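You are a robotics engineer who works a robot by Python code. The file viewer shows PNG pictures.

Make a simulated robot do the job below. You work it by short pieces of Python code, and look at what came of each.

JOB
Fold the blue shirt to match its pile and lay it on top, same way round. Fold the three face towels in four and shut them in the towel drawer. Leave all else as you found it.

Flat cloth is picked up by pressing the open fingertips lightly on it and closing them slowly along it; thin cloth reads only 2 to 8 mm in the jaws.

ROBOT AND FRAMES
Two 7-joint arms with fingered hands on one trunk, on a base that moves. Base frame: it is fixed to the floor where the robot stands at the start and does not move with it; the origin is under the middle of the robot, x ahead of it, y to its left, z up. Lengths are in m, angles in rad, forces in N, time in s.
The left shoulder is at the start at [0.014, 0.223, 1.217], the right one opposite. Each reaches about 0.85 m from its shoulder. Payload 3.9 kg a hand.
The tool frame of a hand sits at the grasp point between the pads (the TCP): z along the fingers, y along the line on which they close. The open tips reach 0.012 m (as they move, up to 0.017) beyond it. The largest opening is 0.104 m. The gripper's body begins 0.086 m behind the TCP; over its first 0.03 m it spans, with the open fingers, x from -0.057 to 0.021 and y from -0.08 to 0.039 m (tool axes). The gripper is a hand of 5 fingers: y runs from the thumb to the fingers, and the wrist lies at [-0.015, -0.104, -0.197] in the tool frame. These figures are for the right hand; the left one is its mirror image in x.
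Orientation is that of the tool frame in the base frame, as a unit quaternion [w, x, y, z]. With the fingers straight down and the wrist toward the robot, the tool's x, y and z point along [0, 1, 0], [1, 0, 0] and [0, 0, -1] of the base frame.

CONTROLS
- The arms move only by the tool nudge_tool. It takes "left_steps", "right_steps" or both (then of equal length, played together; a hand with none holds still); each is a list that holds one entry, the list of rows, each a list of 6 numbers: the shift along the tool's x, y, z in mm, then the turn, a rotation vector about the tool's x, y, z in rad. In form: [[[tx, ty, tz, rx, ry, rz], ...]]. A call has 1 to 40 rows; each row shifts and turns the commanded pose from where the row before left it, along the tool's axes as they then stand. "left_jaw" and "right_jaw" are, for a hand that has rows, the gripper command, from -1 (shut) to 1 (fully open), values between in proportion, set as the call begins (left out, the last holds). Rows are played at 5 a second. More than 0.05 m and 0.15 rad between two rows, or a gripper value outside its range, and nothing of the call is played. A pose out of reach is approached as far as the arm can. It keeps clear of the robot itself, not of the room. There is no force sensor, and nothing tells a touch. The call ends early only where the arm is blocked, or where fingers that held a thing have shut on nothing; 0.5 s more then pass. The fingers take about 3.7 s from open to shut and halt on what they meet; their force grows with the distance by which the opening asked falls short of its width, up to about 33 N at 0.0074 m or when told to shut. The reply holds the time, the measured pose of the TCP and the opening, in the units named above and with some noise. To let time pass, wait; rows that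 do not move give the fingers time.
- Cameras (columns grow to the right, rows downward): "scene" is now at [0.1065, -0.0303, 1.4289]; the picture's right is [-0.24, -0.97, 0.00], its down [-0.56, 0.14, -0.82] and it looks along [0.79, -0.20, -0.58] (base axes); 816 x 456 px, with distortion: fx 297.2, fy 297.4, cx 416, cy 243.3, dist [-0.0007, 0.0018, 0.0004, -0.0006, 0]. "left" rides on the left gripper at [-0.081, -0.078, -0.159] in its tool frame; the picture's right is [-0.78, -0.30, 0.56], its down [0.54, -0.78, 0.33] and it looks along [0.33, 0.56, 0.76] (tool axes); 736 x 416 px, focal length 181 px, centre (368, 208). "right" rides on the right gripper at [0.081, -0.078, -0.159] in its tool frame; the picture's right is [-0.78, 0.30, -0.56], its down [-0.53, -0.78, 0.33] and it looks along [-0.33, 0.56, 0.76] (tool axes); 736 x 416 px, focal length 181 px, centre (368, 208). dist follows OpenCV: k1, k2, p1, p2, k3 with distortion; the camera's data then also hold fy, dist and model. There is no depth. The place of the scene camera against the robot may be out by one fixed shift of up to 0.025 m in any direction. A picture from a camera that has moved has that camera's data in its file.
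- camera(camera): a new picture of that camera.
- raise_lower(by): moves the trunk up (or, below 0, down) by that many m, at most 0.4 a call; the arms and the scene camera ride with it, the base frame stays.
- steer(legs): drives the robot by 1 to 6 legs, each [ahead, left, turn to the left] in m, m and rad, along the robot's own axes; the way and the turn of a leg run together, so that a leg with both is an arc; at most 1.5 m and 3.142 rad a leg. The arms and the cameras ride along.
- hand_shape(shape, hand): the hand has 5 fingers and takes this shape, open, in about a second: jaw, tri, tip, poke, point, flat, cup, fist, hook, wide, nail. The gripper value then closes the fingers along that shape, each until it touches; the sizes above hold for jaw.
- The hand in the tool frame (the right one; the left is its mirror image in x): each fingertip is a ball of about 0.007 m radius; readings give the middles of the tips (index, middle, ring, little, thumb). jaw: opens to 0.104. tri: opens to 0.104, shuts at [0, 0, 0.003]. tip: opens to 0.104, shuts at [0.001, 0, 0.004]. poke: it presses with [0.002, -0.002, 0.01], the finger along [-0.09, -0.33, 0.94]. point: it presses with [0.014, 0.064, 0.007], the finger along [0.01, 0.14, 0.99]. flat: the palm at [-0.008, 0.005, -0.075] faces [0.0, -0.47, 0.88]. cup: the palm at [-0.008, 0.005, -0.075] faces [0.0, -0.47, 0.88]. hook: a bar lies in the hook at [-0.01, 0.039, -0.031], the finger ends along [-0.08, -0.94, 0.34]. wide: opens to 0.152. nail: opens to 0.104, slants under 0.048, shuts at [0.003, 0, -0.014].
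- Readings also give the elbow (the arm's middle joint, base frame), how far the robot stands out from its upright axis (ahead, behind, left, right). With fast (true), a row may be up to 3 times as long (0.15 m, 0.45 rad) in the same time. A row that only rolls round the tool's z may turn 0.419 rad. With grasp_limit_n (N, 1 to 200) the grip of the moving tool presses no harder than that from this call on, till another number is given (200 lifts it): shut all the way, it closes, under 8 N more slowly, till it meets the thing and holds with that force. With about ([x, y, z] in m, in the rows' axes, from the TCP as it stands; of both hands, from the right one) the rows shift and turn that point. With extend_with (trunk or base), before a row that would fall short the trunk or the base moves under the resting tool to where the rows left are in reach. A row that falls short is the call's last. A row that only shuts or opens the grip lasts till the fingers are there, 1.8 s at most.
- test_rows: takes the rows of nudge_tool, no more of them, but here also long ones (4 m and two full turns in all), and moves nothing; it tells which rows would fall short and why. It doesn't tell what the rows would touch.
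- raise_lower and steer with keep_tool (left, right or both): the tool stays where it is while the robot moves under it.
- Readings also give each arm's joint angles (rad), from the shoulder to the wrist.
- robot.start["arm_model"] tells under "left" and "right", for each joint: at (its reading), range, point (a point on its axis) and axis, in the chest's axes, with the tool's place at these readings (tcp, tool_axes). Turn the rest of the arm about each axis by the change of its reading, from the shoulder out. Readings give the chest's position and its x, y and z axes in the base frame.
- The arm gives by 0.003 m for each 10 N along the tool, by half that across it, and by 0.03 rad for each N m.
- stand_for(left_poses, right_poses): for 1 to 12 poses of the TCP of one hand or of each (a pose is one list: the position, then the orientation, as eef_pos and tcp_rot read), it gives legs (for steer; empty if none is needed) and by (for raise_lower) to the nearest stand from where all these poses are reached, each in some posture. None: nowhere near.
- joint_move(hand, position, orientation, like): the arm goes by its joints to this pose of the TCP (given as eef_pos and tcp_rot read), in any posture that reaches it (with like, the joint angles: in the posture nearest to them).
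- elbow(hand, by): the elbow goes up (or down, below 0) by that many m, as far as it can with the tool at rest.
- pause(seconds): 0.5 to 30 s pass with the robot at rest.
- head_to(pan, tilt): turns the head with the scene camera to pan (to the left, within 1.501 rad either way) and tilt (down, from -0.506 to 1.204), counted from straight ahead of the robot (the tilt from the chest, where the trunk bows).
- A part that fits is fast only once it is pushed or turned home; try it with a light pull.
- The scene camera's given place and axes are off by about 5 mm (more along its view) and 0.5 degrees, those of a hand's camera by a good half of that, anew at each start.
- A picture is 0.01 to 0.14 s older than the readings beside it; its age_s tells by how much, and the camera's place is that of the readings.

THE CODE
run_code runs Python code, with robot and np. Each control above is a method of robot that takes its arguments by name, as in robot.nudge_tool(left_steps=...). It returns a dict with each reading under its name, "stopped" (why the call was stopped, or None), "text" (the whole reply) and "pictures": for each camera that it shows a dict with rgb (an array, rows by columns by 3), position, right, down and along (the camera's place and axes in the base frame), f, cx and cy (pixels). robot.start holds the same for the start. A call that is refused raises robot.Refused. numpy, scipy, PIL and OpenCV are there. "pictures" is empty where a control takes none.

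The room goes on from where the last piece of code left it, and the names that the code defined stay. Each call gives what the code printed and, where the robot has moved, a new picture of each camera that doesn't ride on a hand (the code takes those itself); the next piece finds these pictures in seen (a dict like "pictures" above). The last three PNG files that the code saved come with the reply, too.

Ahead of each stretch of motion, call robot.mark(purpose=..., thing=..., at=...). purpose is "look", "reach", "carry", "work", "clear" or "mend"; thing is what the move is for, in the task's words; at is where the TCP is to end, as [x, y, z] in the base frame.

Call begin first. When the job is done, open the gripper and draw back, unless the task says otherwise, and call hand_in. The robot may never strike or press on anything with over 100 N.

Request:
begin()

```text
The code runs in /workdir/runs/start0.
time_s: 0.0
left_eef_pos: [0.4648, -0.0563, 1.1301]
left_tcp_rot: [0.0, 0.707, 0.707, 0.0]
left_width: 0.1035
left_shape: jaw
left_fingertips: [[-0.0056, 0.0581, 0.0019], [0.0106, 0.0588, 0.0045], [0.0285, 0.06, 0.0002], [0.0428, 0.0572, -0.0197], [0.0002, -0.0588, 0.0019]]
left_joint angles: [1.897, 0.182, -1.571, 1.695, -1.904, 1.55, -1.625]
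left_elbow: [0.324, 0.262, 1.317]
right_eef_pos: [0.3535, -0.4642, 0.8068]
right_tcp_rot: [0.0, 0.707, 0.707, 0.001]
right_width: 0.1037
right_shape: jaw
right_fingertips: [[0.0062, 0.0573, 0.003], [-0.0116, 0.0588, 0.0043], [-0.0284, 0.0593, 0.0005], [-0.0436, 0.0571, -0.0197], [0.0004, -0.0593, 0.0013]]
right_joint angles: [-0.602, 1.527, -0.084, 1.876, 0.627, -0.387, 0.935]
right_elbow: [0.021, -0.55, 1.193]
trunk travel left (down, up): [-0.331, 0.06]
robot x, y, heading: [0.0024, 0.0025, 0.0]
stands out: [0.54, 0.35, 0.31, 0.62]
chest position: [-0.0252, -0.0028, 1.2172]
chest axes: [[0.9999, 0.0, -0.0149], [0.0, 1.0, 0.0023], [0.0149, -0.0023, 0.9999]]
head pan, tilt: [-0.244, 0.6]
at 0 s; pictures: scene
```

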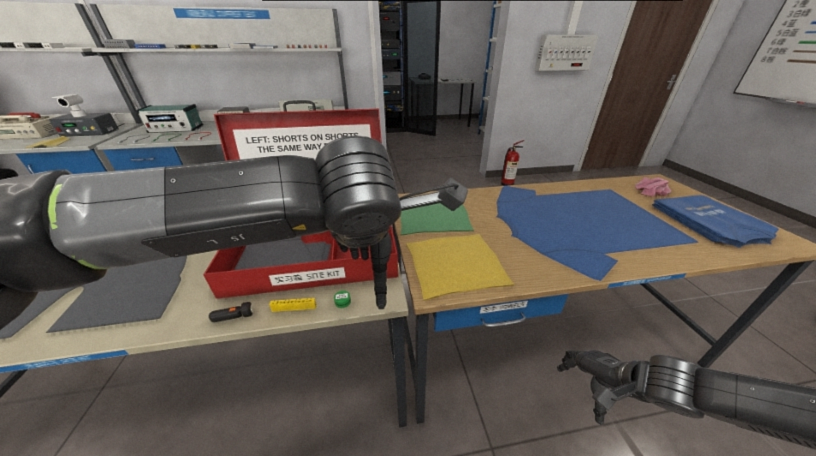

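```python
import json
from PIL import Image
s=robot.start
print(s.keys())
for k,v in s.items():
    if k not in('pictures',): print(k, v)
p=s['pictures']['scene']
print({k:v for k,v in p.items() if k!='rgb'})
im=Image.fromarray(p['rgb'])
im.crop((380,150,816,370)).resize((1744,880),Image.LANCZOS).save('a.png')
im.crop((0,90,440,390)).resize((1320,900),Image.LANCZOS).save('b.png')
```

```text
dict_keys(['stopped', 'text', 'time_s', 'left_eef_pos', 'left_tcp_rot', 'left_width', 'left_shape', 'left_fingertips', 'left_joint angles', 'left_elbow', 'right_eef_pos', 'right_tcp_rot', 'right_width', 'right_shape', 'right_fingertips', 'right_joint angles', 'right_elbow', 'trunk travel left (down, up)', 'robot x, y, heading', 'stands out', 'chest position', 'chest axes', 'head pan, tilt', 'pictures', 'arm_model'])
stopped None
text time_s: 0.0
left_eef_pos: [0.4648, -0.0563, 1.1301]
left_tcp_rot: [0.0, 0.707, 0.707, 0.0]
left_width: 0.1035
left_shape: jaw
left_fingertips: [[-0.0056, 0.0581, 0.0019], [0.0106, 0.0588, 0.0045], [0.0285, 0.06, 0.0002], [0.0428, 0.0572, -0.0197], [0.0002, -0.0588, 0.0019]]
left_joint angles: [1.897, 0.182, -1.571, 1.695, -1.904, 1.55, -1.625]
left_elbow: [0.324, 0.262, 1.317]
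right_eef_pos: [0.3535, -0.4642, 0.8068]
right_tcp_rot: [0.0, 0.707, 0.707, 0.001]
right_width: 0.1037
right_shape: jaw
right_fingertips: [[0.0062, 0.0573, 0.003], [-0.0116, 0.0588, 0.0043], [-0.0284, 0.0593, 0.0005], [-0.0436, 0.0571, -0.0197], [0.0004, -0.0593, 0.0013]]
right_joint angles: [-0.602, 1.527, -0.084, 1.876, 0.627, -0.387, 0.935]
right_elbow: [0.021, -0.55, 1.193]
trunk travel left (down, up): [-0.331, 0.06]
robot x, y, heading: [0.0024, 0.0025, 0.0]
stands out: [0.54, 0.35, 0.31, 0.62]
chest position: [-0.0252, -0.0028, 1.2172]
chest axes: [[0.9999, 0.0, -0.0149], [0.0, 1.0, 0.0023], [0.0149, -0.0023, 0.9999]]
head pan, tilt: [-0.244, 0.6]
time_s 0.0
left_eef_pos [0.4648, -0.0563, 1.1301]
left_tcp_rot [0.0, 0.707, 0.707, 0.0]
left_width 0.1035
left_shape jaw
left_fingertips [[-0.0056, 0.0581, 0.0019], [0.0106, 0.0588, 0.0045], [0.0285, 0.06, 0.0002], [0.0428, 0.0572, -0.0197], [0.0002, -0.0588, 0.0019]]
left_joint angles [1.897, 0.182, -1.571, 1.695, -1.904, 1.55, -1.625]
left_elbow [0.324, 0.262, 1.317]
right_eef_pos [0.3535, -0.4642, 0.8068]
right_tcp_rot [0.0, 0.707, 0.707, 0.001]
right_width 0.1037
right_shape jaw
right_fingertips [[0.0062, 0.0573, 0.003], [-0.0116, 0.0588, 0.0043], [-0.0284, 0.0593, 0.0005], [-0.0436, 0.0571, -0.0197], [0.0004, -0.0593, 0.0013]]
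right_joint angles [-0.602, 1.527, -0.084, 1.876, 0.627, -0.387, 0.935]
right_elbow [0.021, -0.55, 1.193]
trunk travel left (down, up) [-0.331, 0.06]
robot x, y, heading [0.0024, 0.0025, 0.0]
stands out [0.54, 0.35, 0.31, 0.62]
chest position [-0.0252, -0.0028, 1.2172]
chest axes [[0.9999, 0.0, -0.0149], [0.0, 1.0, 0.0023], [0.0149, -0.0023, 0.9999]]
head pan, tilt [-0.244, 0.6]
arm_model {'left': {'at': [1.89682, 0.18117, -1.57167, 1.69489, -1.90433, 1.54985, -1.6242], 'range': [[-1.15192, 2.96706], [-0.40143, 2.56563], [-2.56563, 2.56563], [0.03491, 2.51327], [-2.86234, 2.86234], [-2.00713, 2.00713], [-3.00197, 3.00197]], 'point': [[0.0394, 0.1563, 0.0003], [0.0394, 0.2258, 0.0001], [0.1309, 0.2436, 0.0311], [0.348, 0.2654, 0.1045], [0.3722, 0.17, 0.1128], [0.3833, -0.0353, 0.1169], [0.4171, -0.0355, 0.0735]], 'axis': [[0.0, -1.0, 0.0023], [-0.3208, 0.0022, 0.9472], [-0.9317, -0.1809, -0.3151], [0.3206, -0.0014, -0.9472], [-0.0543, 0.9983, -0.0198], [0.7885, 0.0551, 0.6125], [-0.6136, 0.0033, 0.7896]], 'slides': [False, False, False, False, False, False, False], 'tcp': [0.4907, -0.0511, -0.0787], 'tool_axes': [[0.0006, 1.0, -0.0037], [0.9999, -0.0006, 0.0148], [0.0148, -0.0037, -0.9999]]}, 'right': {'at': [-0.60144, 1.52751, -0.08395, 1.8764, 0.62727, -0.38729, 0.93532], 'range': [[-1.15192, 2.96706], [-0.40143, 2.56563], [-2.56563, 2.56563], [0.03491, 2.51327], [-2.86234, 2.86234], [-2.00713, 2.00713], [-3.00197, 3.00197]], 'point': [[0.0394, -0.1508, 0.001], [0.0394, -0.2203, 0.0011], [0.037, -0.3185, -0.0022], [0.0468, -0.5476, -0.0225], [0.1232, -0.5373, -0.0843], [0.2766, -0.475, -0.2063], [0.3104, -0.4751, -0.2497]], 'axis': [[0.0, -1.0, 0.0023], [-0.8248, 0.0013, 0.5655], [-0.0245, -0.9991, -0.0334], [0.6321, -0.0413, 0.7738], [0.746, 0.3027, -0.5932], [0.6349,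 -0.5923, 0.4961], [0.6148, -0.0017, -0.7887]], 'slides': [False, False, False, False, False, False, False], 'tcp': [0.3843, -0.4605, -0.4018], 'tool_axes': [[-0.0003, 1.0, -0.0023], [0.9999, 0.0003, 0.0164], [0.0164, -0.0023, -0.9999]]}}
{'position': array([ 0.1065, -0.0303,  1.4289]), 'right': array([-0.2418, -0.9703,  0.0014]), 'down': array([-0.5607,  0.1386, -0.8164]), 'along': array([ 0.7919, -0.1982, -0.5775]), 'f': 297.2, 'cx': 416.0, 'cy': 243.3, 'fy': 297.4, 'dist': array([-0.0007,  0.0018,  0.0004, -0.0006,  0.    ]), 'model': 'radial', 'age_s': 0.022}
at 0 s; pictures: a.png, b.png
```

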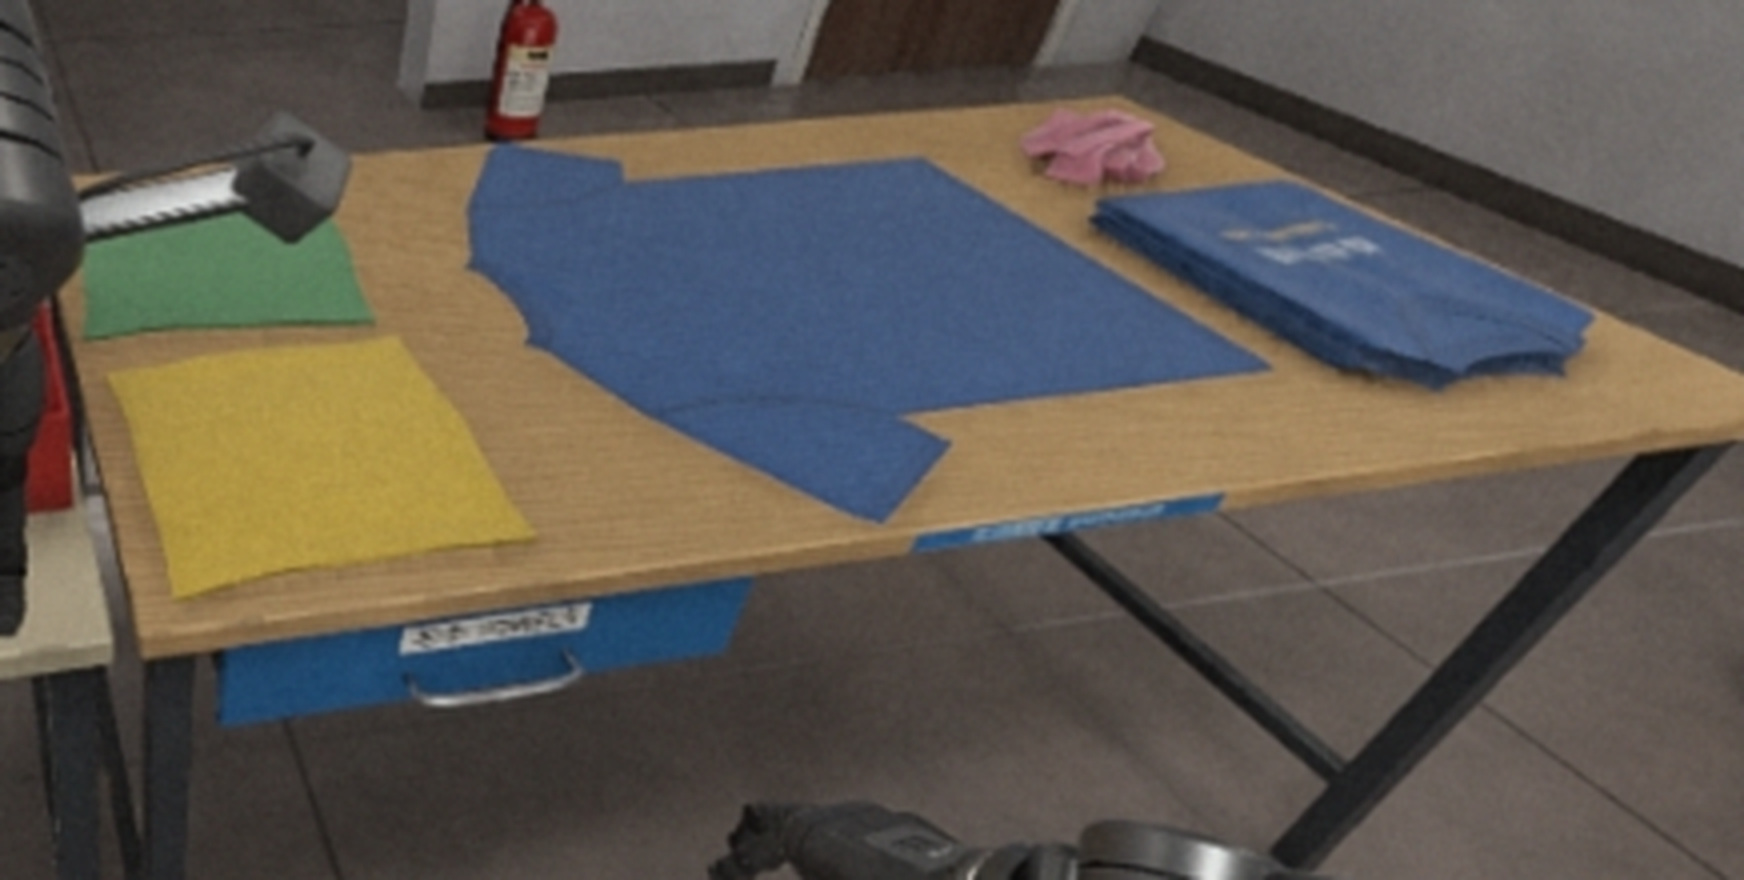

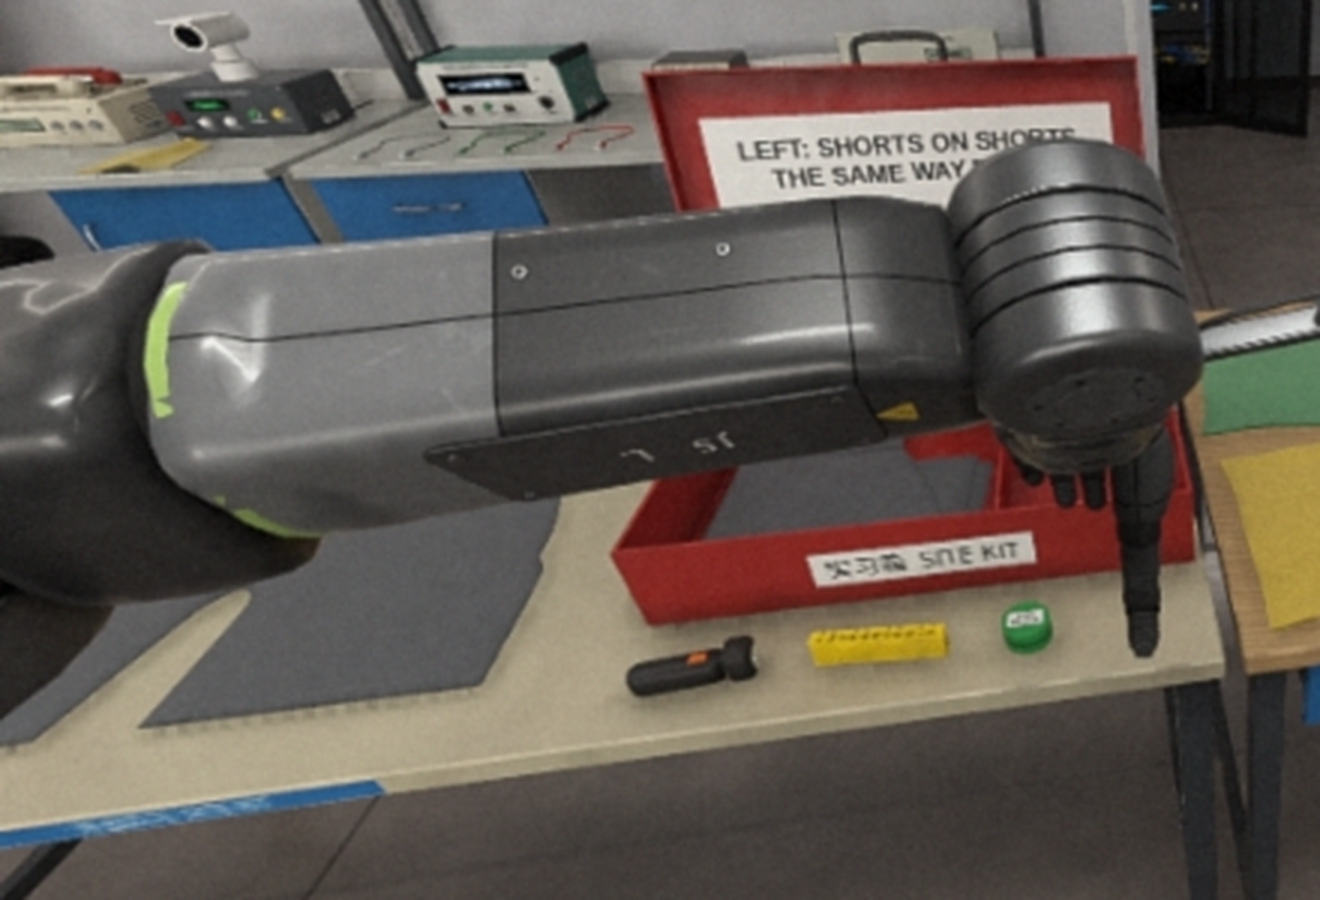

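```python
import cv2
from scipy.spatial.transform import Rotation as Rot
def ray(p,u,v):
    fx=p['f']; fy=p.get('fy',fx)
    if 'dist' in p:
        K=np.array([[fx,0,p['cx']],[0,fy,p['cy']],[0,0,1.]])
        x,y=cv2.undistortPoints(np.array([[[u,v]]],float),K,np.array(p['dist'],float))[0,0]
    else:
        x=(u-p['cx'])/fx; y=(v-p['cy'])/fy
    return x*np.array(p['right'])+y*np.array(p['down'])+np.array(p['along'])
def bp(p,u,v,z):
    d=ray(p,u,v); o=np.array(p['position']); return o+d*(z-o[2])/d[2]
def proj(p,X):
    X=np.atleast_2d(np.array(X,float))-np.array(p['position'])
    x=X@np.array(p['right']); y=X@np.array(p['down']); z=X@np.array(p['along'])
    x=x/z;y=y/z
    if 'dist' in p:
        k1,k2,p1,p2,k3=p['dist']; r2=x*x+y*y; rad=1+k1*r2+k2*r2**2+k3*r2**3
        x,y=x*rad+2*p1*x*y+p2*(r2+2*x*x), y*rad+p1*(r2+2*y*y)+2*p2*x*y
    return np.stack([x*p['f']+p['cx'],y*p.get('fy',p['f'])+p['cy']],-1)
def tri(obs):
    A=np.zeros((3,3));b=np.zeros(3)
    for p,u,v in obs:
        d=ray(p,u,v);d/=np.linalg.norm(d);M=np.eye(3)-np.outer(d,d);A+=M;b+=M@np.array(p['position'])
    X=np.linalg.solve(A,b)
    return X,[np.round(proj(p,X)[0]-[u,v],1) for p,u,v in obs]
def cam(n):
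    return robot.camera(camera=n)['pictures'][n]
def save(p,name,box=None,sc=2):
    im=Image.fromarray(p['rgb'])
    if box: im=im.crop(box)
    im.resize((int(im.width*sc),int(im.height*sc)),Image.LANCZOS).save(name)
np.set_printoptions(precision=4,suppress=True)
S0=p
L0=cam('left');R0=cam('right')
save(L0,'l.png');save(R0,'r.png')
for q in(L0,R0):print({k:v for k,v in q.items() if k!='rgb'})
for z in (0.72,0.75,0.8):
    print(z)
    for n,(u,v) in dict(tFL=(415,312),tFR=(816,256),tBR=(660,174),y1=(424,299),y2=(514,285),y3=(480,234),y4=(407,243),pink=(653,189),hemN=(698,242),hemF=(611,189),sleeveN=(600,280),sleeveF=(503,187),pile=(740,246)).items():
        print(n,bp(S0,u,v,z))
print('leg bottom',bp(S0,421,422,0),bp(S0,403,425,0))
```

```text
{'position': array([ 0.3867, -0.138 ,  1.2892]), 'right': array([-0.298 , -0.7754, -0.5568]), 'down': array([-0.7762,  0.5363, -0.3315]), 'along': array([ 0.5556,  0.3333, -0.7617]), 'f': 181.3, 'cx': 368.0, 'cy': 208.0, 'age_s': 0.024}
{'position': array([ 0.2746, -0.3834,  0.9662]), 'right': array([ 0.2951, -0.7773,  0.5556]), 'down': array([-0.7771, -0.5335, -0.3337]), 'along': array([ 0.5558, -0.3333, -0.7615]), 'f': 181.3, 'cx': 368.0, 'cy': 208.0, 'age_s': 0.047}
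0.72
tFL [ 0.7202 -0.1811  0.72  ]
tFR [ 0.6223 -1.7688  0.72  ]
tBR [ 1.4371 -1.9199  0.72  ]
y1 [ 0.7669 -0.2229  0.72  ]
y2 [ 0.7559 -0.5418  0.72  ]
y3 [ 1.0798 -0.5592  0.72  ]
y4 [ 1.0896 -0.238   0.72  ]
pink [ 1.271  -1.6877  0.72  ]
hemN [ 0.8062 -1.418   0.72  ]
hemF [ 1.3271 -1.459   0.72  ]
sleeveN [ 0.7061 -0.8492  0.72  ]
sleeveF [ 1.4949 -0.8841  0.72  ]
pile [ 0.7429 -1.5564  0.72  ]
0.75
tFL [ 0.6943 -0.1747  0.75  ]
tFR [ 0.6005 -1.6952  0.75  ]
tBR [ 1.3808 -1.8399  0.75  ]
y1 [ 0.739  -0.2147  0.75  ]
y2 [ 0.7285 -0.5201  0.75  ]
y3 [ 1.0386 -0.5368  0.75  ]
y4 [ 1.048  -0.2292  0.75  ]
pink [ 1.2218 -1.6176  0.75  ]
hemN [ 0.7766 -1.3593  0.75  ]
hemF [ 1.2754 -1.3985  0.75  ]
sleeveN [ 0.6807 -0.8146  0.75  ]
sleeveF [ 1.4361 -0.8479  0.75  ]
pile [ 0.716  -1.4918  0.75  ]
0.8
tFL [ 0.651  -0.1641  0.8   ]
tFR [ 0.5641 -1.5726  0.8   ]
tBR [ 1.287  -1.7066  0.8   ]
y1 [ 0.6924 -0.2011  0.8   ]
y2 [ 0.6826 -0.484   0.8   ]
y3 [ 0.9699 -0.4995  0.8   ]
y4 [ 0.9787 -0.2145  0.8   ]
pink [ 1.1396 -1.5007  0.8   ]
hemN [ 0.7273 -1.2614  0.8   ]
hemF [ 1.1893 -1.2977  0.8   ]
sleeveN [ 0.6384 -0.7568  0.8   ]
sleeveF [ 1.3382 -0.7877  0.8   ]
pile [ 0.6711 -1.3842  0.8   ]
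leg bottom [ 0.7102 -0.2063  0.    ] [ 0.7175 -0.1251  0.    ]
at 0 s; pictures: l.png, r.png
```

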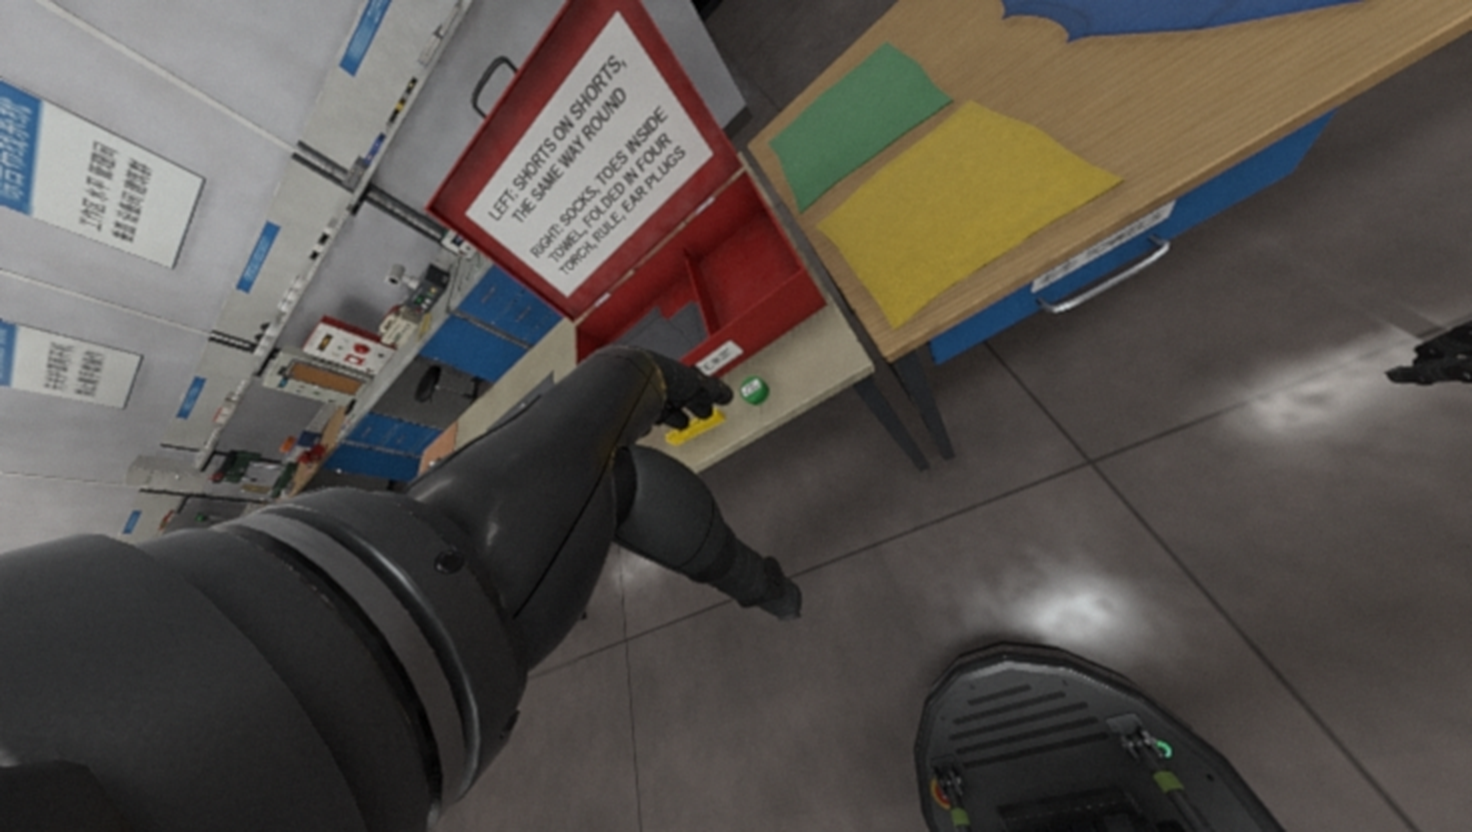

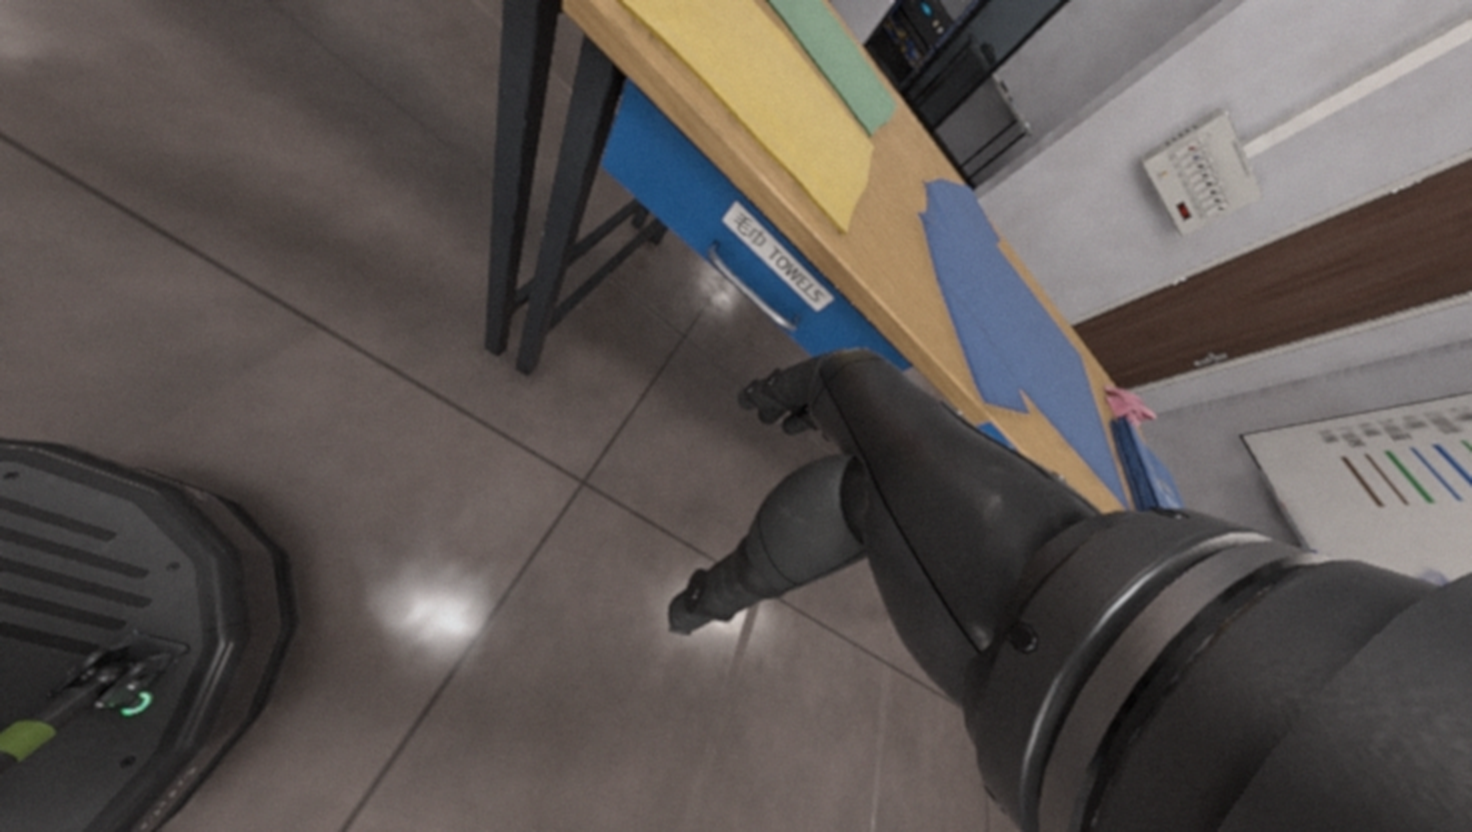

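```python
def h(u,v,s=2,o=(0,0)): return ((u+0.5)/s-0.5+o[0],(v+0.5)/s-0.5+o[1])
A=lambda u,v:h(u,v,4,(380,150))
print('y1',tri([(S0,*A(174,598)),(L0,*h(895,329))]))
print('y2',tri([(S0,*A(538,539)),(L0,*h(1123,181)),(R0,*h(847,233))]))
print('y3',tri([(S0,*A(399,337)),(L0,*h(973,100))]))
print('y4',tri([(S0,*A(107,374)),(L0,*h(817,229))]))
print('g near right',tri([(S0,*A(375,322)),(L0,*h(953,101)),(R0,*h(873,136))]))
print('neck near',tri([(S0,*A(527,344)),(L0,*h(1067,42)),(R0,*h(919,213))]))
print('sleeve',tri([(S0,*A(949,442)),(R0,*h(1028,411))]))
print('table corner',tri([(S0,*A(139,640)),(L0,*h(887,358))]))
print('handle L',tri([(S0,*A(410,682)),(L0,*h(1040,300)),(R0,*h(716,243))]))
print('handle R',tri([(S0,*A(566,655)),(L0,*h(1152,238))]))
print('drawer BL',tri([(S0,*A(219,724)),(L0,*h(935,364)),(R0,*h(602,165))]))
print('drawer BR',tri([(S0,*A(728,651)),(L0,*h(1290,175))]))
```

```text
y1 (array([ 0.759 , -0.2189,  0.728 ]), [array([0.4, 0.1]), array([-0.4,  0.1])])
y2 (array([ 0.7092, -0.5061,  0.7852]), [array([ 1.1, -2.7]), array([0.2, 2.2]), array([-2.2,  0.4])])
y3 (array([ 1.0739, -0.5574,  0.7309]), [array([ 1.1, -1.2]), array([-1.1,  2.5])])
y4 (array([ 1.0786, -0.2306,  0.7311]), [array([-0.6, -0.6]), array([0.8, 0.2])])
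g near right (array([ 1.0364, -0.507 ,  0.7856]), [array([ 1.1, -2.2]), array([0.5, 1.6]), array([-1.8, -0. ])])
neck near (array([ 0.9675, -0.6378,  0.784 ]), [array([ 0.8, -2.6]), array([0.9, 2.4]), array([-1.6, -0.1])])
sleeve (array([ 0.7081, -0.89  ,  0.7994]), [array([1.2, 0.1]), array([-0.8, -1. ])])
table corner (array([ 0.718 , -0.1807,  0.7325]), [array([0.7, 0.2]), array([-0.7,  0.1])])
handle L (array([ 0.6835, -0.3985,  0.6776]), [array([ 0.7, -3.1]), array([-0.4,  2.5]), array([-0.9,  1.2])])
handle R (array([ 0.6977, -0.5599,  0.6404]), [array([ 1.7, -1. ]), array([-2.6,  2.2])])
drawer BL (array([ 0.7024, -0.2423,  0.6438]), [array([ 0.2, -2. ]), array([0. , 1.3]), array([-0.3,  1. ])])
drawer BR (array([ 0.6824, -0.7136,  0.6196]), [array([ 1. , -0.8]), array([-2. ,  1.9])])
at 0 s; pictures: none, as the robot has not moved
```

```python
from PIL import ImageDraw
def Rq(q): return Rot.from_quat([q[1],q[2],q[3],q[0]]).as_matrix()
def qR(R):
    q=Rot.from_matrix(R).as_quat(); return [float(q[3]),float(q[0]),float(q[1]),float(q[2])]
def tips(r,hand):
    return np.array(r[hand+'_eef_pos'])+np.array(r[hand+'_fingertips'])@Rq(r[hand+'_tcp_rot']).T
def avg(n,k=6):
    ps=[cam(n) for _ in range(k)]
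    q=dict(ps[-1]); q['rgb']=np.mean([x['rgb'].astype(float) for x in ps],0).round().astype(np.uint8)
    for key in('position','right','down','along'): q[key]=np.mean([x[key] for x in ps],0)
    return q
def over(p,name,box,sc,pts=(),gamma=1.0,grid=None):
    a=p['rgb']
    if gamma!=1: a=(255*(a/255.)**gamma).astype(np.uint8)
    im=Image.fromarray(a).crop(box); im=im.resize((int(im.width*sc),int(im.height*sc)),Image.BICUBIC)
    d=ImageDraw.Draw(im)
    if len(pts):
      for uv in proj(p,pts):
        x=(uv[0]-box[0]+.5)*sc;y=(uv[1]-box[1]+.5)*sc
        d.ellipse([x-3,y-3,x+3,y+3],outline=(255,0,0),width=2)
    if grid:
        for u in range((box[0]//grid+1)*grid,box[2],grid):
            x=(u-box[0]+.5)*sc; d.line([x,0,x,8],fill=(255,255,0)); d.text((x+2,8),str(u),fill=(255,255,0))
        for v in range((box[1]//grid+1)*grid,box[3],grid):
            y=(v-box[1]+.5)*sc; d.line([0,y,8,y],fill=(255,255,0)); d.text((10,y-4),str(v),fill=(255,255,0))
    if name: im.save(name)
    return im
S0a=avg('scene',8);L0a=avg('left');R0a=avg('right')
T=np.vstack([tips(s,'left'),tips(s,'right')])
print(T,proj(S0a,T))
over(S0a,'a.png',(320,220,420,320),9,T,0.6,10)
over(S0a,'b.png',(540,335,640,435),9,T,0.6,10)
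over(S0a,'c.png',(620,165,800,265),9,[],0.8,10)
```

```text
[[ 0.5229 -0.0619  1.1282]
 [ 0.5236 -0.0457  1.1256]
 [ 0.5248 -0.0278  1.1299]
 [ 0.522  -0.0135  1.1498]
 [ 0.406  -0.0561  1.1282]
 [ 0.4108 -0.458   0.8039]
 [ 0.4123 -0.4758  0.8026]
 [ 0.4128 -0.4926  0.8063]
 [ 0.4106 -0.5078  0.8265]
 [ 0.2942 -0.4638  0.8054]] [[374.9113 247.7589]
 [365.5247 250.0959]
 [354.5875 249.1604]
 [344.4562 241.6052]
 [381.8247 296.2189]
 [563.2741 364.7385]
 [569.3585 362.8197]
 [575.9466 360.1152]
 [585.0439 354.349 ]
 [603.011  415.3074]]
at 0 s; pictures: a.png, b.png, c.png
```

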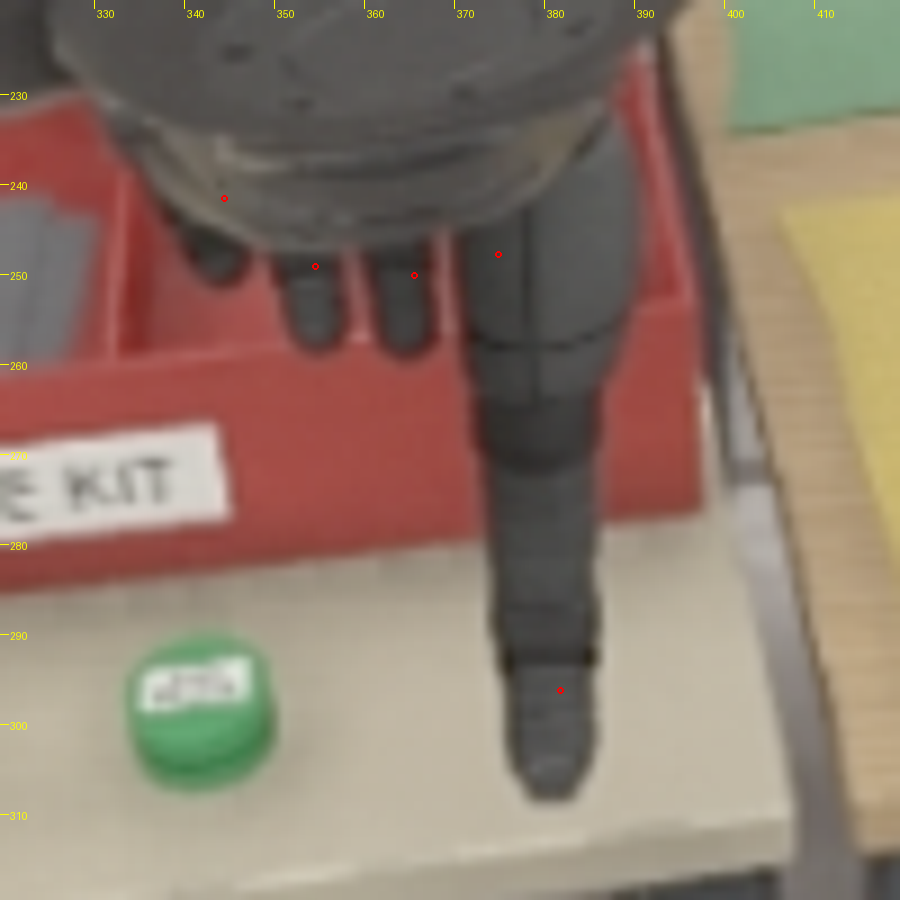

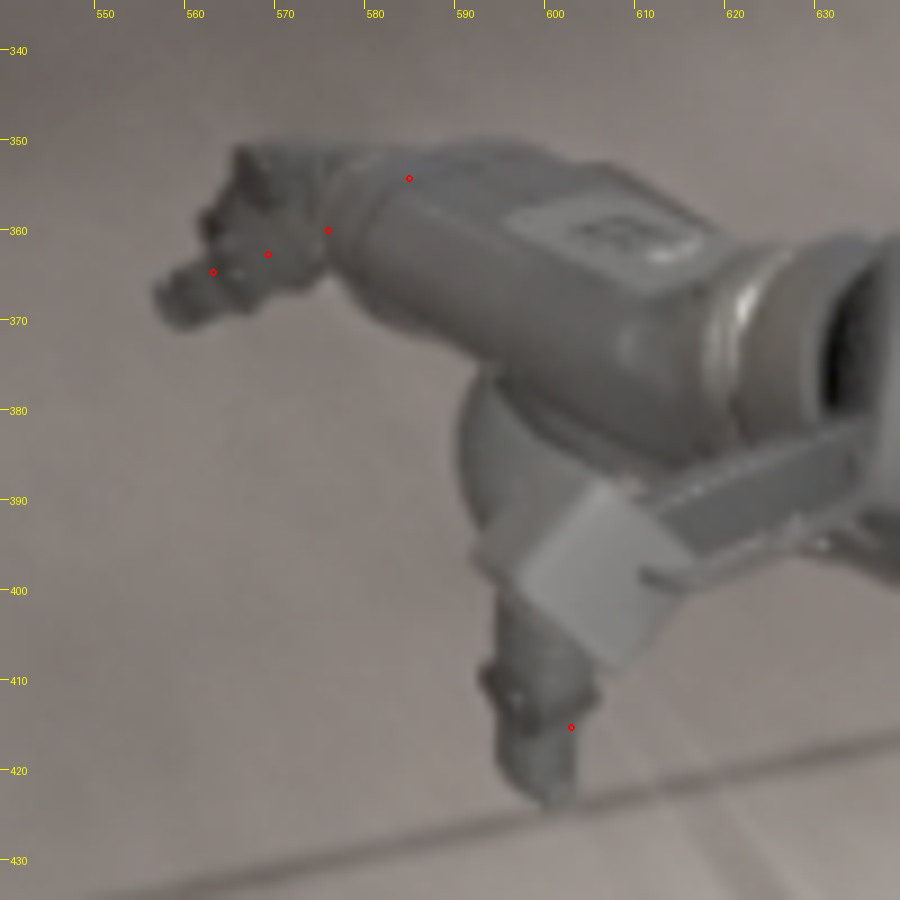

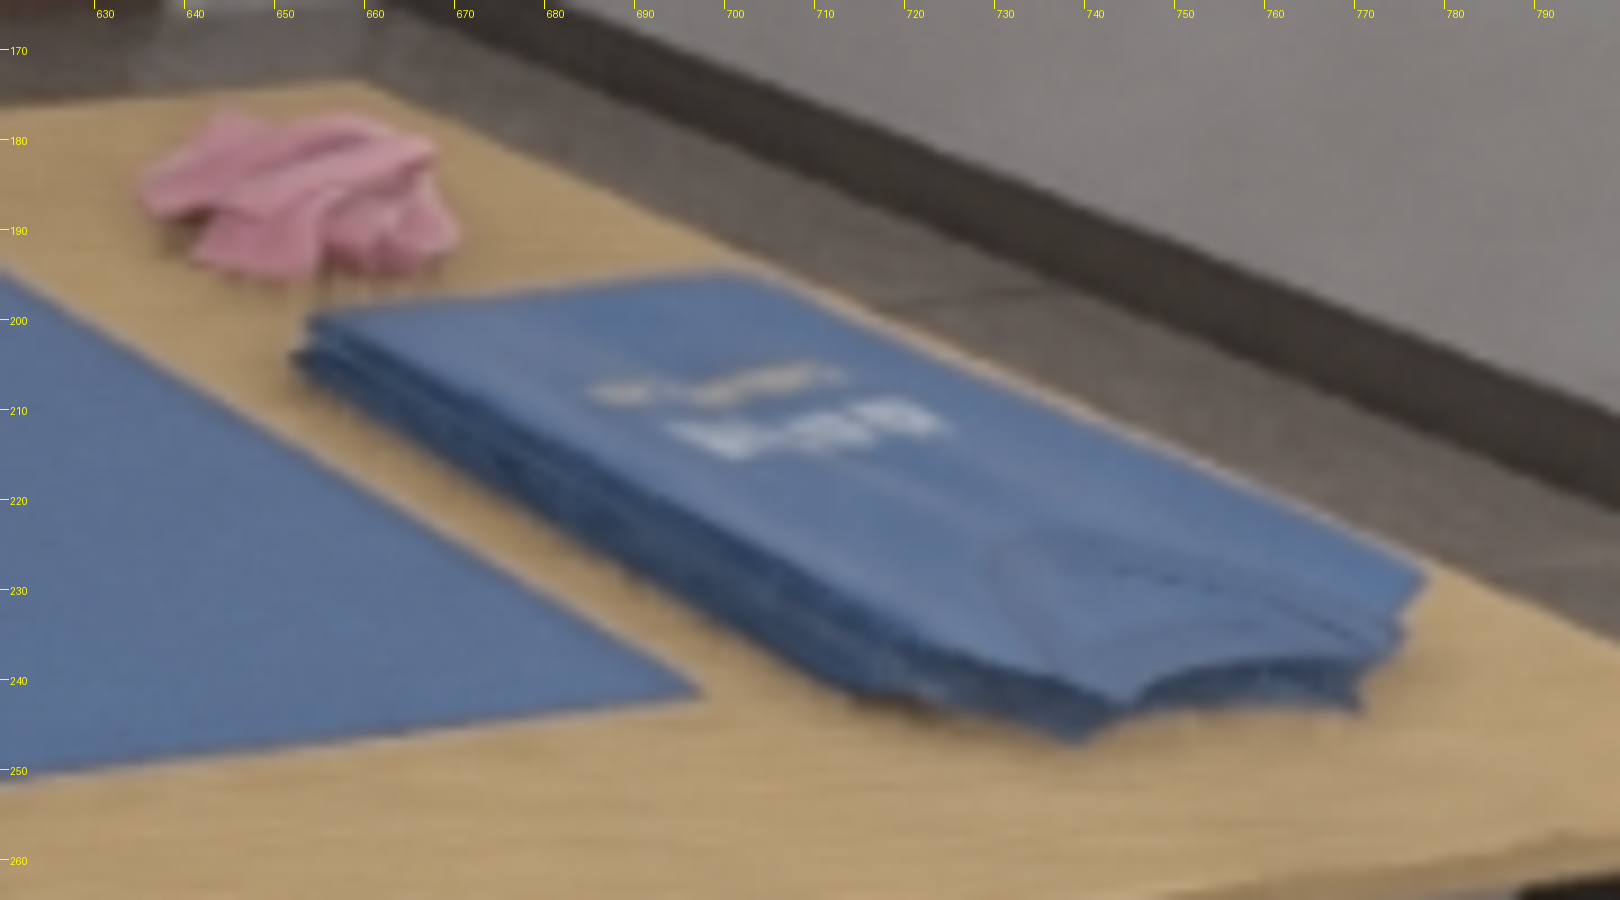

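```python
from scipy.optimize import least_squares
def adj(p,dp,dr):
    q=dict(p); Rm=np.array([p['right'],p['down'],p['along']]).T@Rot.from_rotvec(dr).as_matrix()
    q['position']=np.array(p['position'])+dp; q['right'],q['down'],q['along']=Rm.T; return q
tipobs=[(T[1],364.6,255.5),(T[2],354.3,255),(T[3],343.8,247.3),(T[4],380.8,303.6),(T[5],559.8,368.2),(T[9],599.8,420.8)]
flat=[[(0,*A(174,598)),(1,*h(895,329))],[(0,*A(538,539)),(1,*h(1123,181)),(2,*h(847,233))],[(0,*A(399,337)),(1,*h(973,100))],[(0,*A(107,374)),(1,*h(817,229))],
 [(0,*A(375,322)),(1,*h(953,101)),(2,*h(873,136))],[(0,*A(527,344)),(1,*h(1067,42)),(2,*h(919,213))],[(0,*A(949,442)),(2,*h(1028,411))],[(0,*A(139,640)),(1,*h(887,358))],[(0,*A(86,339)),(1,*h(802,213))]]
free=[[(0,*A(219,724)),(1,*h(935,364)),(2,*h(602,165))],[(0,*A(728,651)),(1,*h(1290,175))],[(0,421,422),(1,*h(948,458)),(2,*h(525,373))],[(0,403,425),(1,*h(924,468)),(2,*h(494,353))]]
def res(x,ret=False):
    cs=[adj(c,x[6*i:6*i+3],x[6*i+3:6*i+6]) for i,c in enumerate((S0a,L0a,R0a))]; z=x[18]; r=[]
    r+=list(x[0:3]/0.02)+list(x[3:6]/0.007)+list(x[6:9]/0.003)+list(x[9:12]/0.005)+list(x[12:15]/0.003)+list(x[15:18]/0.005)
    for X,u,v in tipobs: r+=list((proj(cs[0],X)[0]-[u,v])/0.7)
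    P=[]
    for i,o in enumerate(flat):
        X=[*x[19+2*i:21+2*i],z];P.append(X)
        for c,u,v in o: r+=list((proj(cs[c],X)[0]-[u,v])/0.6)
    k=19+2*len(flat)
    for i,o in enumerate(free):
        X=x[k+3*i:k+3*i+3];P.append(X)
        for c,u,v in o: r+=list((proj(cs[c],X)[0]-[u,v])/0.8)
    return (cs,np.array(P)) if ret else np.array(r)
x0=np.concatenate([np.zeros(18),[0.77]]+[bp(S0,o[0][1],o[0][2],0.77)[:2] for o in flat]+[tri([((S0,L0,R0)[c],u,v) for c,u,v in o])[0] for o in free])
sol=least_squares(res,x0); print(sol.x[:19],sol.cost); cs,P=res(sol.x,True); print(P)
ZT=sol.x[18]
for n,(u,v) in dict(tFL=A(139,640),tFR=(815,255),tBR=(659,173.5),pink=(653,189),hemN=(698,242),hemF=(611,189),sleeveN=(600,280),sleeveF=(503,187),pileNeck=(739,247),pileFar=(652,204)).items():
    print(n,bp(cs[0],u,v,ZT))
```

```text
[ 0.0024 -0.0015  0.011   0.      0.0022 -0.0045 -0.0009  0.0028  0.0006
 -0.0013  0.0054 -0.0002  0.0013  0.0003 -0.0011  0.0021 -0.0002 -0.0007
  0.7881] 12.311380067081355
[[ 0.7157 -0.2098  0.7881]
 [ 0.7104 -0.5079  0.7881]
 [ 1.0066 -0.5212  0.7881]
 [ 1.0091 -0.2205  0.7881]
 [ 1.0387 -0.5086  0.7881]
 [ 0.9687 -0.639   0.7881]
 [ 0.737  -0.9257  0.7881]
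 [ 0.6813 -0.1756  0.7881]
 [ 1.0759 -0.2165  0.7881]
 [ 0.6985 -0.2436  0.6512]
 [ 0.6684 -0.6956  0.6498]
 [ 0.7155 -0.2121  0.0032]
 [ 0.7199 -0.132   0.0068]]
tFL [ 0.6817 -0.1735  0.7881]
tFR [ 0.5939 -1.655   0.7881]
tBR [ 1.3534 -1.791   0.7881]
pink [ 1.1901 -1.5723  0.7881]
hemN [ 0.7578 -1.321   0.7881]
hemF [ 1.2401 -1.3578  0.7881]
sleeveN [ 0.6625 -0.7909  0.7881]
sleeveF [ 1.3898 -0.8217  0.7881]
pileNeck [ 0.6958 -1.4399  0.7881]
pileFar [ 1.0554 -1.4214  0.7881]
at 0 s; pictures: none, as the robot has not moved
```

```python
AM=robot.start['arm_model']
def fk(hand,q,full=False):
    m=AM[hand]; R=np.eye(3); t=np.zeros(3); pts=[];axs=[]
    for i in range(7):
        a=np.array(m['axis'][i]);a/=np.linalg.norm(a); p0=np.array(m['point'][i])
        pts.append(R@p0+t);axs.append(R@a)
        Ri=Rot.from_rotvec(a*(q[i]-m['at'][i])).as_matrix()
        t=t+R@(p0-Ri@p0); R=R@Ri
    P=R@np.array(m['tcp'])+t; Rt=R@np.array(m['tool_axes']).T
    return (P,Rt,np.array(pts),np.array(axs)) if full else (P,Rt)
def chest(r): return np.array(r['chest position']),np.array(r['chest axes']).T
def Rdown(yaw=0,pitch=0,roll=0):
    R0=np.array([[0,1,0],[1,0,0],[0,0,-1.]]).T
    return Rot.from_euler('z',yaw).as_matrix()@R0@Rot.from_euler('xy',[pitch,roll]).as_matrix()
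def ik(hand,P,R,ch,q0=None,w=0.02,qn=None):
    c,Rc=ch; Pl=Rc.T@(np.array(P)-c); Rl=Rc.T@R
    rg=np.array(AM[hand]['range']); lo=rg[:,0]+0.03;hi=rg[:,1]-0.03
    q0=np.clip(q0 if q0 is not None else rg.mean(1),lo+1e-3,hi-1e-3)
    qn=q0 if qn is None else np.array(qn)
    def f(q):
        p,r=fk(hand,q); return np.concatenate([(p-Pl)*10,Rot.from_matrix(r@Rl.T).as_rotvec()*2,w*(q-qn)])
    so=least_squares(f,q0,bounds=(lo,hi)); e=f(so.x)
    return so.x,np.linalg.norm(e[:3])/10,np.linalg.norm(e[3:6])/2
for hd in('left','right'):
    P_,R_,pts,axs=fk(hd,np.zeros(7),True); print(hd,P_,'\n',R_.T,'\n',pts,'\n',axs)
print('base front',[bp(L0a,*h(1020,645),z) for z in(0.15,0.25,0.35)],[bp(R0a,*h(295,610),z) for z in(0.15,0.25,0.35)])
for P_ in ([1.0,-1.0,0.79],[1.24,-1.0,0.79],[1.37,-0.8,0.79]):
    r=robot.stand_for(left_poses=[P_+qR(Rdown(-0.06))]); print(r['text'])
```

```text
left [ 0.0044  0.2087 -0.8502] 
 [[-0.0001  1.     -0.0024]
 [ 0.7989 -0.0015 -0.6015]
 [-0.6015 -0.002  -0.7989]] 
 [[ 0.0394  0.1563  0.0003]
 [ 0.0394  0.2258  0.0002]
 [ 0.0395  0.2256 -0.0981]
 [ 0.0596  0.225  -0.3274]
 [ 0.0396  0.2248 -0.4241]
 [ 0.0397  0.2243 -0.6298]
 [ 0.0397  0.2241 -0.6848]] 
 [[ 0.     -1.      0.0023]
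 [ 1.      0.      0.0005]
 [-0.0005  0.0023  1.    ]
 [ 0.0001 -1.      0.0023]
 [-0.0005  0.0024  1.    ]
 [-0.     -1.      0.0024]
 [-0.0005  0.0025  1.    ]]
right [ 0.0046 -0.2073 -0.8494] 
 [[-0.0001  1.     -0.0023]
 [ 0.799  -0.0014 -0.6014]
 [-0.6014 -0.0019 -0.799 ]] 
 [[ 0.0394 -0.1508  0.001 ]
 [ 0.0394 -0.2203  0.0011]
 [ 0.0395 -0.2205 -0.0972]
 [ 0.0595 -0.221  -0.3265]
 [ 0.0396 -0.2213 -0.4233]
 [ 0.0397 -0.2217 -0.6289]
 [ 0.0397 -0.2218 -0.684 ]] 
 [[ 0.     -1.      0.0023]
 [-1.     -0.     -0.0004]
 [ 0.0004 -0.0023 -1.    ]
 [-0.     -1.      0.0023]
 [ 0.0004 -0.0024 -1.    ]
 [-0.     -1.      0.0023]
 [ 0.0005 -0.0024 -1.    ]]
base front [array([ 0.2518, -0.0853,  0.15  ]), array([ 0.2636, -0.0899,  0.25  ]), array([ 0.2755, -0.0946,  0.35  ])] [array([ 0.1644, -0.2175,  0.15  ]), array([ 0.1779, -0.2378,  0.25  ]), array([ 0.1914, -0.2582,  0.35  ])]
legs: [[0.675, -0.825, 0.0]]
by: 0.0
legs: [[0.675, -0.975, 0.0], [0.0, 0.0, -0.262]]
by: 0.0
legs: [[0.525, -0.75, 0.0], [0.0, 0.0, -1.047]]
by: -0.2
at 0 s; pictures: scene
```

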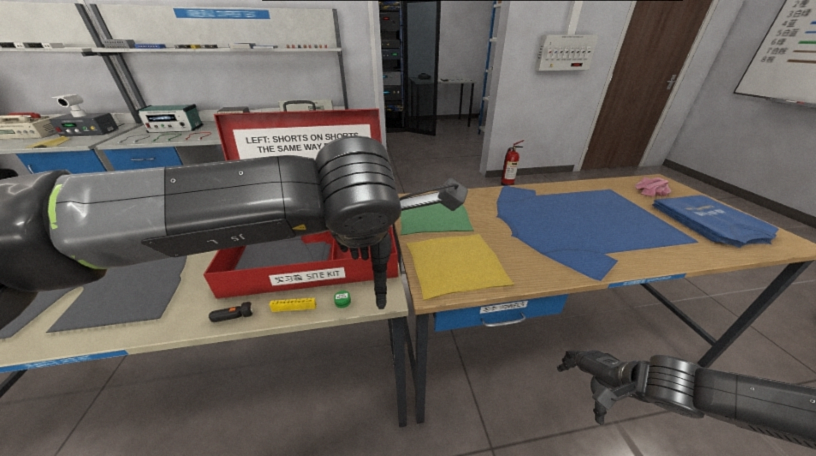

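```python
from scipy.spatial.transform import Slerp, RotationSpline
from scipy.interpolate import CubicSpline, PchipInterpolator
ST={'r':robot.start,'cmd':{}}
def pose(hand,r=None):
    r=r or ST['r']; return np.array(r[hand+'_eef_pos']),Rq(r[hand+'_tcp_rot'])
def sync(*hands):
    for hd in hands or('left','right'): ST['cmd'][hd]=pose(hd)
sync()
def upd(r,show=True):
    if 'left_eef_pos' in r: ST['r']=r
    if show: brief()
    return r
def brief():
    r=ST['r']; print('t',r['time_s'],'stopped',r.get('stopped'),'base',r['robot x, y, heading'],'chest',r['chest position'],'out',r['stands out'])
    for hd in('left','right'):
        print(' ',hd,r[hd+'_eef_pos'],'w',r[hd+'_width'],'err',np.round((np.array(r[hd+'_eef_pos'])-ST['cmd'][hd][0])*1000,1),'q',r[hd+'_joint angles'],'el',r[hd+'_elbow'])
def rows_from(start,poses):
    P,R=start; out=[]
    for P2,R2 in poses:
        out.append([float(v) for v in np.concatenate([R.T@(np.array(P2)-P)*1000,Rot.from_matrix(R.T@R2).as_rotvec()])]); P,R=np.array(P2),R2
    return out
def plan(wps,step=0.035,rstep=0.11,n=None,ease=True):
    # wps: dict hand -> list of (P,R), same count for both hands; returns dict hand-> list of poses
    W={hd:[ST['cmd'][hd]]+[(np.array(P,float),R) for P,R in w] for hd,w in wps.items()}
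    m=len(next(iter(W.values()))); seg=np.zeros(m-1)
    for w in W.values():
        for i in range(m-1):
            seg[i]=max(seg[i],np.linalg.norm(w[i+1][0]-w[i][0])/step,Rot.from_matrix(w[i][1].T@w[i+1][1]).magnitude()/rstep,1e-3)
    t=np.concatenate([[0],np.cumsum(seg)])
    N=n or max(1,int(np.ceil(t[-1]+(1.5 if ease and t[-1]>1 else 0))))
    v=np.ones(N)
    if ease and N>=4: v[0]=0.55;v[-1]=0.35;v[-2]=0.75
    s_=np.minimum(np.cumsum(v)/v.sum()*t[-1],t[-1])
    out={}
    for hd,w in W.items():
        Ps=PchipInterpolator(t,np.array([x[0] for x in w]))(s_); Rs=Slerp(t,Rot.from_matrix([x[1] for x in w]))(s_).as_matrix()
        out[hd]=list(zip(Ps,Rs))
    return out
def test(pl):
    r=robot.test_rows(**{hd+'_steps':[rows_from(ST['cmd'][hd],p_)] for hd,p_ in pl.items()}); print(r['text']); return r
def play(pl,lj=None,rj=None,show=True,**kw):
    N=len(next(iter(pl.values())))
    for i in range(0,N,40):
        a={hd+'_steps':[rows_from(ST['cmd'][hd],p_[i:i+40])] for hd,p_ in pl.items()}
        if lj is not None and 'left' in pl:a['left_jaw']=lj
        if rj is not None and 'right' in pl:a['right_jaw']=rj
        r=robot.nudge_tool(**a,**kw)
        for hd,p_ in pl.items(): ST['cmd'][hd]=p_[i:i+40][-1]
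        upd(r,False)
        if r['stopped']:
            print('STOPPED',r['stopped']); print(r['text']); sync(*pl.keys()); break
    if show: brief()
    return r
def jw(w): return float(np.clip(w/0.104*2-1,-1,1))
for hd,sg in(('left',1),('right',-1)):
    for yaw in(0,-0.4*sg):
        q,e1,e2=ik(hd,[0.36,0.36*sg,0.97],Rdown(yaw),chest(s),q0=[0.2,0.6,0,1.4,0,-0.5,0]); print(hd,yaw,q,e1,e2,fk(hd,q,True)[2][3]+chest(s)[0])
pl=plan({'left':[([0.37,0.36,0.96],Rdown(0))],'right':[([0.37,-0.38,0.96],Rdown(0))]}); print(len(pl['left']))
r=test(pl); print(r.keys())
```

```text
left 0 [-0.0451  0.8361  0.3005  2.3188  0.8208 -1.5865  0.3674] 3.253662301444392e-05 8.325607230168831e-05 [0.0237 0.4695 1.0009]
left -0.4 [-0.1052  0.948   0.3549  2.1967  1.1588 -1.4211 -0.0338] 3.279867009128501e-05 9.42842616134277e-05 [0.0135 0.4927 1.0303]
right 0 [-0.0449  0.8359  0.2998  2.3186  0.8203 -1.5864  0.3677] 3.251242849656466e-05 8.348142659464323e-05 [ 0.0237 -0.4706  1.0029]
right 0.4 [-0.1052  0.9479  0.3544  2.1966  1.1584 -1.4209 -0.0336] 3.277283550731141e-05 9.437252500381905e-05 [ 0.0134 -0.4936  1.0324]
15
every row is in reach
left fingertips at the last pose, as now bent (base frame): [[0.428, 0.355, 0.957], [0.429, 0.372, 0.956], [0.43, 0.389, 0.96], [0.427, 0.404, 0.979], [0.311, 0.361, 0.958]]
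right fingertips at the last pose, as now bent (base frame): [[0.427, -0.373, 0.958], [0.428, -0.39, 0.957], [0.428, -0.407, 0.961], [0.426, -0.422, 0.98], [0.31, -0.379, 0.959]]
dict_keys(['stopped', 'text', 'every row is in reach', 'left fingertips at the last pose, as now bent (base frame)', 'right fingertips at the last pose, as now bent (base frame)', 'pictures'])
at 0 s; pictures: scene
```

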